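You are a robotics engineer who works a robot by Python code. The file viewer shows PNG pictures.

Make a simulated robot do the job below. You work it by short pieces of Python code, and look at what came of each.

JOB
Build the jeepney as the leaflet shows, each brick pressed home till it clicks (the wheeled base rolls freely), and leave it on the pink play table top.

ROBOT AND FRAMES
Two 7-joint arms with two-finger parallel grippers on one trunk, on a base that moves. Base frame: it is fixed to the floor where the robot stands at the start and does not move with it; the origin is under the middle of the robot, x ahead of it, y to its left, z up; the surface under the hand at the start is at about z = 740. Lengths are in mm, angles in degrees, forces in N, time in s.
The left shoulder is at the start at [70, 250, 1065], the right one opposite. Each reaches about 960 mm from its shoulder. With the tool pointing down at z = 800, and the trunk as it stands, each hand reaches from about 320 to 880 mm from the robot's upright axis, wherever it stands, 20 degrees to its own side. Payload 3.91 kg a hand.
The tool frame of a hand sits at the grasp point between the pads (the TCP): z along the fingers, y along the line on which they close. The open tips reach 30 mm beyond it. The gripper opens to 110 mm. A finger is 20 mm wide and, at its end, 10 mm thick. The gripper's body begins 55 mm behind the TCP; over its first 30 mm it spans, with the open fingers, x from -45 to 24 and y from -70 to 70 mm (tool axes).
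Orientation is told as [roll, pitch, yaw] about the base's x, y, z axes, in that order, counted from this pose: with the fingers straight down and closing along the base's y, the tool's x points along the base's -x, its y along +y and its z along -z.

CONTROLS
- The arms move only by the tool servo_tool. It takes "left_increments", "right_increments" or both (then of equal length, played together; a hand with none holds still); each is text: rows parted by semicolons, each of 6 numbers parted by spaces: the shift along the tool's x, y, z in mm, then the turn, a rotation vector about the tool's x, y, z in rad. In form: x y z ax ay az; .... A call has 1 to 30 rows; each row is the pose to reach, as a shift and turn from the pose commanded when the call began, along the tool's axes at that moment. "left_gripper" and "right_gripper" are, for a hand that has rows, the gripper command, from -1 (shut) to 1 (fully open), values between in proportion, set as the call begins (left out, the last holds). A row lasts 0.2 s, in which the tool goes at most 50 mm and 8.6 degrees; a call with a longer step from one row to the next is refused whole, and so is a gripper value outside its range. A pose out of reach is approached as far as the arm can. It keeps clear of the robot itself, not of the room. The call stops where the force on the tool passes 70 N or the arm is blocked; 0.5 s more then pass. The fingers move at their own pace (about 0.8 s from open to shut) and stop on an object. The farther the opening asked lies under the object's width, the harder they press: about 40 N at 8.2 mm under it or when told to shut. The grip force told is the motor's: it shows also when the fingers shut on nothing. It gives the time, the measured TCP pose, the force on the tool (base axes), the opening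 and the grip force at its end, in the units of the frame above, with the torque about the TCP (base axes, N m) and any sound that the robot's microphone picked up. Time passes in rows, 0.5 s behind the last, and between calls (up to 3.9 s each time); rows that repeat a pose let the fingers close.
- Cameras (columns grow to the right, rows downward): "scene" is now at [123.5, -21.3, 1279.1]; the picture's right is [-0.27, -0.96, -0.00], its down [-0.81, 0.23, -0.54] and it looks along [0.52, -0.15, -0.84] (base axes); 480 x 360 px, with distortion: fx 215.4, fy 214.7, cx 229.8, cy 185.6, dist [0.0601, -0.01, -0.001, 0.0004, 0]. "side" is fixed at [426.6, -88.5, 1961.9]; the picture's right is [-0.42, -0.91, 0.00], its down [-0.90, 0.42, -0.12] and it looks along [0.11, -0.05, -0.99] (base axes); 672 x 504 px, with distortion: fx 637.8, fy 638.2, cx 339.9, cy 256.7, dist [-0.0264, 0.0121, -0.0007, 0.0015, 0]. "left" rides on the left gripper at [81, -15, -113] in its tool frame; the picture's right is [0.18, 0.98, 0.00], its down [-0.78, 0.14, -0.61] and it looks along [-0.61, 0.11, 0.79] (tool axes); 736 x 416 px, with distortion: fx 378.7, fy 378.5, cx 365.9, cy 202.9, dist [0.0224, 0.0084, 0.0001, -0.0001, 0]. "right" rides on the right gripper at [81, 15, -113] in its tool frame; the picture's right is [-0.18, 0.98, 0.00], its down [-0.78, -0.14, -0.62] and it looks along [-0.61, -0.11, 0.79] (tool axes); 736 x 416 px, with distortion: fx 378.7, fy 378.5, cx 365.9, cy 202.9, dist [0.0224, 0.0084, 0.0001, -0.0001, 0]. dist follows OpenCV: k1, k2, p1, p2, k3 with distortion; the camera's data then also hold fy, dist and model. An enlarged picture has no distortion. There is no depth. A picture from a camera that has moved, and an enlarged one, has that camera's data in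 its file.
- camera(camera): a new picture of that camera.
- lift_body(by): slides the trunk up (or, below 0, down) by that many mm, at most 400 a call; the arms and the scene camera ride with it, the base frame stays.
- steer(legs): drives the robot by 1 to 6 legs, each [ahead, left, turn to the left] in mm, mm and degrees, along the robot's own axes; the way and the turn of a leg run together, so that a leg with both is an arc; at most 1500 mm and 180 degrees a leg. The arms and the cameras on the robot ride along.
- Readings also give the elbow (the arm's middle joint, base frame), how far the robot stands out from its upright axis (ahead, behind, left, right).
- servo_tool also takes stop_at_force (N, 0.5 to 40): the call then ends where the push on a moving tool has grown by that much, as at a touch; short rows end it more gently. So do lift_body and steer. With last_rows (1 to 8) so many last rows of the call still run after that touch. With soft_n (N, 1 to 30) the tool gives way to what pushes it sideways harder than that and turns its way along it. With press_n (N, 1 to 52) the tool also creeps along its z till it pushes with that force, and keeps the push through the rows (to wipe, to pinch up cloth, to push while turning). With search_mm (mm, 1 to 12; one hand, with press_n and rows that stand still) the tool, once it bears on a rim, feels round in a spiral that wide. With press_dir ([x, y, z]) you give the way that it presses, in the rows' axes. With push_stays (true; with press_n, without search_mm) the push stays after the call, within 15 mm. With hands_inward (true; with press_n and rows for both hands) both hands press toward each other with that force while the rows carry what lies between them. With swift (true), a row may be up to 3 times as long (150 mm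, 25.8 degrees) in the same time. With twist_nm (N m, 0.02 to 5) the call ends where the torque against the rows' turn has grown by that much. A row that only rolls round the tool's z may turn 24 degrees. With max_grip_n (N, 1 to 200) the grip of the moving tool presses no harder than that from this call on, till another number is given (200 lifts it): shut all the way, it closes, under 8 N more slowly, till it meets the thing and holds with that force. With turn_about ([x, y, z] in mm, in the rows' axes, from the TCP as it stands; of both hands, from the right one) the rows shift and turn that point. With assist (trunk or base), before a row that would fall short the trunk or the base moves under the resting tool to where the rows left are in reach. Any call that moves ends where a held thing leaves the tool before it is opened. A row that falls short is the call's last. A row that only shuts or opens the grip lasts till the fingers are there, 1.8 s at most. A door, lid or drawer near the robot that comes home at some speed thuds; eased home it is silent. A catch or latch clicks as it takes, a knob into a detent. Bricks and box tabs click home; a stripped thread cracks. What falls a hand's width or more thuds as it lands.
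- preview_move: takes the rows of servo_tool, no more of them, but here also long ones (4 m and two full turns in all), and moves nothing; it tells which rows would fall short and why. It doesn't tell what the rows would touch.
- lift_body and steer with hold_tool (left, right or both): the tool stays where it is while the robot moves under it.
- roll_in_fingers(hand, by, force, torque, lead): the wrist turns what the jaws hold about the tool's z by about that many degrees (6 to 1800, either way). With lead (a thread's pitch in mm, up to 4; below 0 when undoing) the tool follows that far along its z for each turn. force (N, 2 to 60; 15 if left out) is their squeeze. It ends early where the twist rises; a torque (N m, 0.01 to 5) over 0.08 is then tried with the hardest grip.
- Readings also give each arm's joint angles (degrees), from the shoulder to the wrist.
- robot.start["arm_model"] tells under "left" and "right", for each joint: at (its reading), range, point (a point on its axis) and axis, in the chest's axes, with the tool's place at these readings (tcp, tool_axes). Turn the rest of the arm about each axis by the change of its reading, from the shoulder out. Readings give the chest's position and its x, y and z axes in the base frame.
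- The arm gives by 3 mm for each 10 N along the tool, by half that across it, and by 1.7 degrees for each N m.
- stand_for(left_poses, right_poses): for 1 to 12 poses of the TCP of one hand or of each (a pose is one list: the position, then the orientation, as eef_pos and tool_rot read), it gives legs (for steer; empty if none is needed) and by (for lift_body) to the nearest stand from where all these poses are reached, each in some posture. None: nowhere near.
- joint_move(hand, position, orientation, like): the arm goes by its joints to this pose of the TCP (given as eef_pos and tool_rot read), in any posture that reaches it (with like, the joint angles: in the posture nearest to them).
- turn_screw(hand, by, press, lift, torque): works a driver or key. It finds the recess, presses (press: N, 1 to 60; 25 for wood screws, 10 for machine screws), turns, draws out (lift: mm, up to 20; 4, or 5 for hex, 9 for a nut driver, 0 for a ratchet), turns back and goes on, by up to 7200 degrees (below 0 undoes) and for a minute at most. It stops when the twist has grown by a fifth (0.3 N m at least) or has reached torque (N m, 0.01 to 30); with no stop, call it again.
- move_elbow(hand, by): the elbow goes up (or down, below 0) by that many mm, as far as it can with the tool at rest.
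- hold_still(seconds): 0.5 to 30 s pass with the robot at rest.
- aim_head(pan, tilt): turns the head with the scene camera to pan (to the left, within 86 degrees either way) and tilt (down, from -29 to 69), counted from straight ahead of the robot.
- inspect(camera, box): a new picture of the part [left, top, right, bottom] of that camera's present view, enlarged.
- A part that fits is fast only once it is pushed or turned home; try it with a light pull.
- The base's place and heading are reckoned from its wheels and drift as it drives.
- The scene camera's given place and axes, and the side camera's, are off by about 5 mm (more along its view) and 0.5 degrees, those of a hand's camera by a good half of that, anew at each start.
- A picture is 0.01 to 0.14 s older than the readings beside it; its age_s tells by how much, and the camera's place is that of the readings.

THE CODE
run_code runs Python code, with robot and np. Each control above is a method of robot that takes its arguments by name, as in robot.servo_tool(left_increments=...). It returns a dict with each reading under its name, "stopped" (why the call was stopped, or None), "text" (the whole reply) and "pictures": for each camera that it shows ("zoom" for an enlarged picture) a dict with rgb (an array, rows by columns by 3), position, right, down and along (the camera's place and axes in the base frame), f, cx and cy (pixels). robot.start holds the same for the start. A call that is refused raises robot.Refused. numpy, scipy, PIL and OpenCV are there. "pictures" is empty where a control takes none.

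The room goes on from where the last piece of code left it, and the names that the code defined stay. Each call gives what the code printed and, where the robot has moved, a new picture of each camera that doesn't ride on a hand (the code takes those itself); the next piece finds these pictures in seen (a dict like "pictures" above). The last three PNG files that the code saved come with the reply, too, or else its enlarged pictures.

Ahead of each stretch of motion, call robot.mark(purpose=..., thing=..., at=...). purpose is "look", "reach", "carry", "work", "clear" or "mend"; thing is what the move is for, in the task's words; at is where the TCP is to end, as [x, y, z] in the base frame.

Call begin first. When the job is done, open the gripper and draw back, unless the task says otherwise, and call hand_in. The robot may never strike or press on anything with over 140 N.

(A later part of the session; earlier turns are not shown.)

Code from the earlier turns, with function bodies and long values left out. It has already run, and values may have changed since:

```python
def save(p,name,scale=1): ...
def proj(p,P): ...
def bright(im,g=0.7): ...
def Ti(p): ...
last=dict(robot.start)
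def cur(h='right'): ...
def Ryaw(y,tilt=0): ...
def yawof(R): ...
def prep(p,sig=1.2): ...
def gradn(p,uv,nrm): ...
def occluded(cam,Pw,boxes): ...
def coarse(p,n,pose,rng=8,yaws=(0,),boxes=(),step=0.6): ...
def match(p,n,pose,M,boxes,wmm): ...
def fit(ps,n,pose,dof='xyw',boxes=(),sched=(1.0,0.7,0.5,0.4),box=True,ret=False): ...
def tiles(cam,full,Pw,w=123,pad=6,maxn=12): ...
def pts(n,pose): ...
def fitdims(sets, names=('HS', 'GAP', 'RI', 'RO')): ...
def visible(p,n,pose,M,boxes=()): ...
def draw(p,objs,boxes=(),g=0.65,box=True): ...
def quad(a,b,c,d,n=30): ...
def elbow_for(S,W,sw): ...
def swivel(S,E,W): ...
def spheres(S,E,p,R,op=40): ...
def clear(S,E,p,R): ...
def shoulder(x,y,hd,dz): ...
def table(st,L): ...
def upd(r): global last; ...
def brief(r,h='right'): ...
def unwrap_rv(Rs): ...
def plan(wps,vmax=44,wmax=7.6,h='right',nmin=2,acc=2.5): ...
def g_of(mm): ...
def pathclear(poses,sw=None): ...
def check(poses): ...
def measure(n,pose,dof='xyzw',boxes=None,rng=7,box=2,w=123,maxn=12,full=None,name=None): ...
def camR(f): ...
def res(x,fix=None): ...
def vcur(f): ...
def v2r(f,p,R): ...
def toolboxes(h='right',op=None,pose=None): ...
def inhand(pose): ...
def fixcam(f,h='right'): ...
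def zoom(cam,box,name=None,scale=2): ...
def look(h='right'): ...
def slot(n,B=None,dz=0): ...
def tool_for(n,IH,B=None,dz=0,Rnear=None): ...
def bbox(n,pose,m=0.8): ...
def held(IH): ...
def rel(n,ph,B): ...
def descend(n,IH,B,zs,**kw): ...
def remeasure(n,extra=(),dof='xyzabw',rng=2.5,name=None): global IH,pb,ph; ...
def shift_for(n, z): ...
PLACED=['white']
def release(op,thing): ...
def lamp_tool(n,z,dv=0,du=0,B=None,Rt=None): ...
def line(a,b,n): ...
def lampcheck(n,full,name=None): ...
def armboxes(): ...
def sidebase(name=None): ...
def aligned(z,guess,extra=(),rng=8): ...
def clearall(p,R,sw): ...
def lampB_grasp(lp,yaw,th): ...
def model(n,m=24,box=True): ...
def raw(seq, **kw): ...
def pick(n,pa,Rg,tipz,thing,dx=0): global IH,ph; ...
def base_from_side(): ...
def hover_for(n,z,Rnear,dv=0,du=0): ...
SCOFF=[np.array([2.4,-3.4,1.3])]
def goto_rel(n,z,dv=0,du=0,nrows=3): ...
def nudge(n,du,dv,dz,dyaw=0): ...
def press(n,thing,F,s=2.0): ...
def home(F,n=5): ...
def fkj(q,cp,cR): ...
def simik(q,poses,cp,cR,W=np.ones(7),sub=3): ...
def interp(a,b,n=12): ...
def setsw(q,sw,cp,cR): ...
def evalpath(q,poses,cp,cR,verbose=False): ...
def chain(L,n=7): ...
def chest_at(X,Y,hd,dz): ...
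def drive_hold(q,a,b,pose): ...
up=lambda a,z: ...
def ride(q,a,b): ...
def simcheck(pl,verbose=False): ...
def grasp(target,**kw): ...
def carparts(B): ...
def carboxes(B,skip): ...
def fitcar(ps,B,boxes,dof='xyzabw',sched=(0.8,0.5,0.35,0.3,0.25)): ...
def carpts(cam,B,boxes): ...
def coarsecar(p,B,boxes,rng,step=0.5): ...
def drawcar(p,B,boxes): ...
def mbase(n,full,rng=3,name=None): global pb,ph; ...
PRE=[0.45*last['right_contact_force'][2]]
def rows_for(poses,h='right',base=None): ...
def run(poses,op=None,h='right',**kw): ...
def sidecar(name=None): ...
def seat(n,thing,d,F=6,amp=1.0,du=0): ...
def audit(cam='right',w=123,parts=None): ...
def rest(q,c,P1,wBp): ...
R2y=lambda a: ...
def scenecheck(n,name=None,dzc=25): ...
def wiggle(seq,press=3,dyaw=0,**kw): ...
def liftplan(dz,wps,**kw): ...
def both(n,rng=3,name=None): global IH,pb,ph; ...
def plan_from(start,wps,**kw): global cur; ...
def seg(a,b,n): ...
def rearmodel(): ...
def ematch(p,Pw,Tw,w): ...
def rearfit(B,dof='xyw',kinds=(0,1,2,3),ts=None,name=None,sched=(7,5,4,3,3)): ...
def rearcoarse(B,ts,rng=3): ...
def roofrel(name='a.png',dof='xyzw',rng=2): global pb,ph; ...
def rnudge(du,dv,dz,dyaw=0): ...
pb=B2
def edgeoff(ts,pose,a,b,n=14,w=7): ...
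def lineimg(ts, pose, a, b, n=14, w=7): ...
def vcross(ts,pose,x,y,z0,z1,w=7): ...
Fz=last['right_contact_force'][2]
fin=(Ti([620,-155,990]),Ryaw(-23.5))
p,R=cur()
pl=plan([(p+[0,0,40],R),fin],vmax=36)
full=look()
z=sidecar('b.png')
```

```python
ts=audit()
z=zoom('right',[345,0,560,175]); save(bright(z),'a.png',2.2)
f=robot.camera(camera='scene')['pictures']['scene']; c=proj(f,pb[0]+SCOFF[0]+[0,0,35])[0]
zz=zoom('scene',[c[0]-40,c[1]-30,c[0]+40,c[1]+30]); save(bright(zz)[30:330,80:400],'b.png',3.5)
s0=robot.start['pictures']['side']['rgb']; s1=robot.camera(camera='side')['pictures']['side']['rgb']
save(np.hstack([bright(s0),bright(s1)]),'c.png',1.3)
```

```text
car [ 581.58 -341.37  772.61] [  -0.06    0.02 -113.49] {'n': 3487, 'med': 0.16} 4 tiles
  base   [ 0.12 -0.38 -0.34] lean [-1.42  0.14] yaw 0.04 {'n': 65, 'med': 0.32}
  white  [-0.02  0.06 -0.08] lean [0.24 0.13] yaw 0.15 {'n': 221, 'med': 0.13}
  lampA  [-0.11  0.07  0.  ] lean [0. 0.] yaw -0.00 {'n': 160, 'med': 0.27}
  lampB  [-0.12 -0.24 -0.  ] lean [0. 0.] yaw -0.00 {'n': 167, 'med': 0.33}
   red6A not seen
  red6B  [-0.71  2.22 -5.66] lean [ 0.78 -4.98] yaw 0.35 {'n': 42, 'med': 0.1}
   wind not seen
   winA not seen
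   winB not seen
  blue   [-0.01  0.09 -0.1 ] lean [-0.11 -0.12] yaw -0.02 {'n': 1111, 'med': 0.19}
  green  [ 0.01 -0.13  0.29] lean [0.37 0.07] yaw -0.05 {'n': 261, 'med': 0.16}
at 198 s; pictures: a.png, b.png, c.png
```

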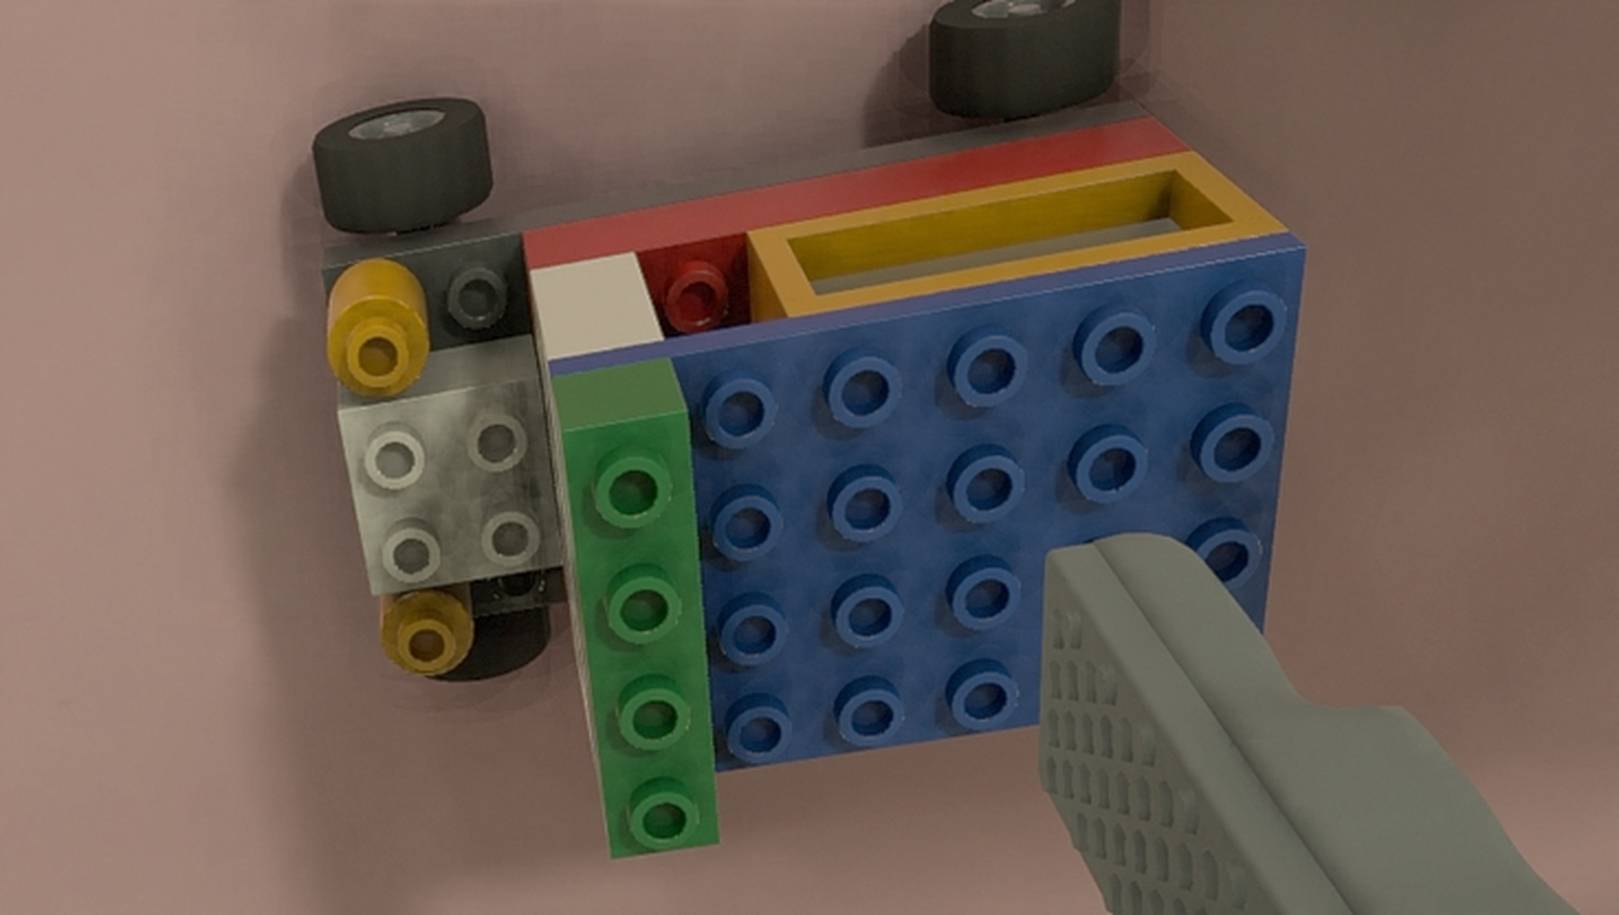

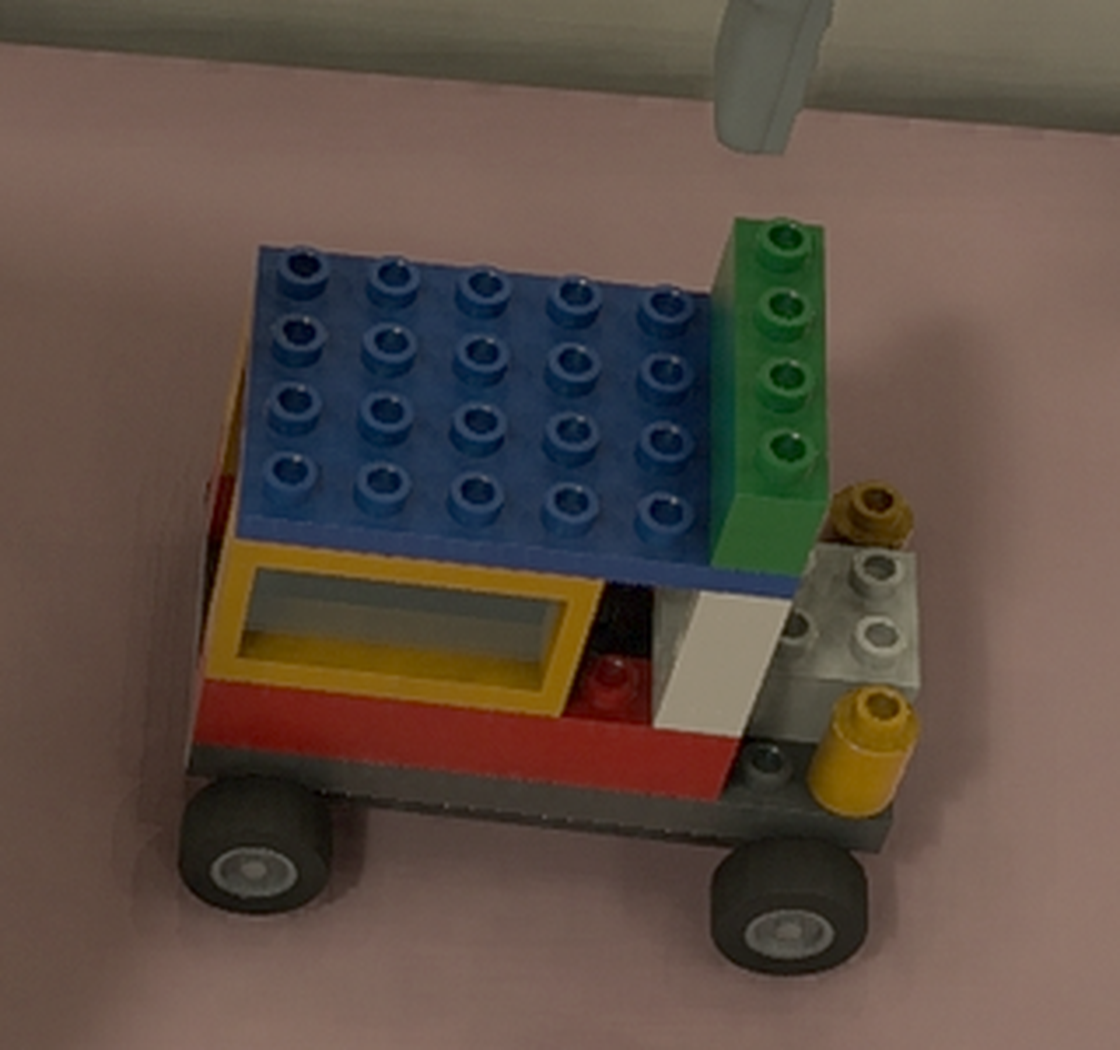

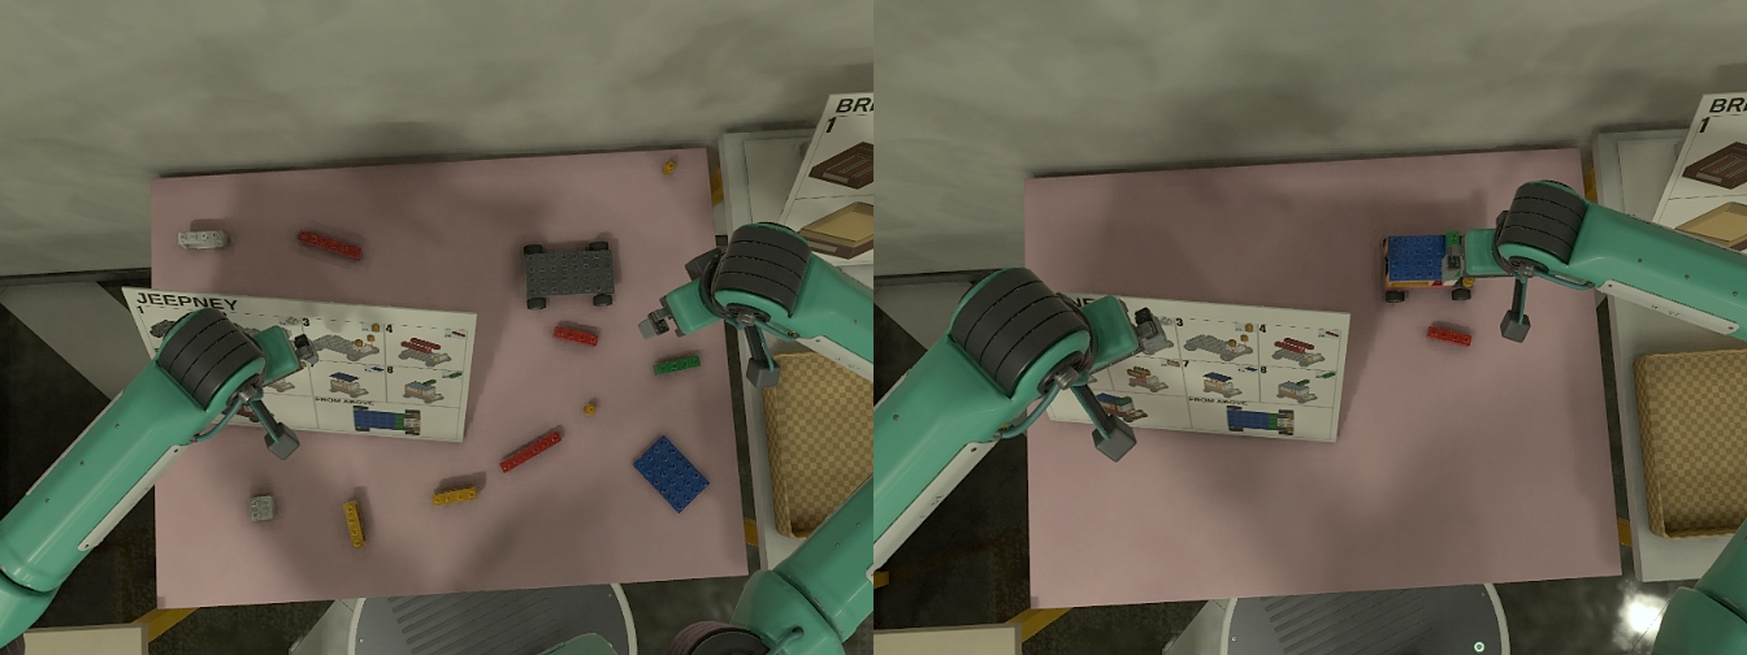

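Request:
hand_in()

```text
Handed in.
```

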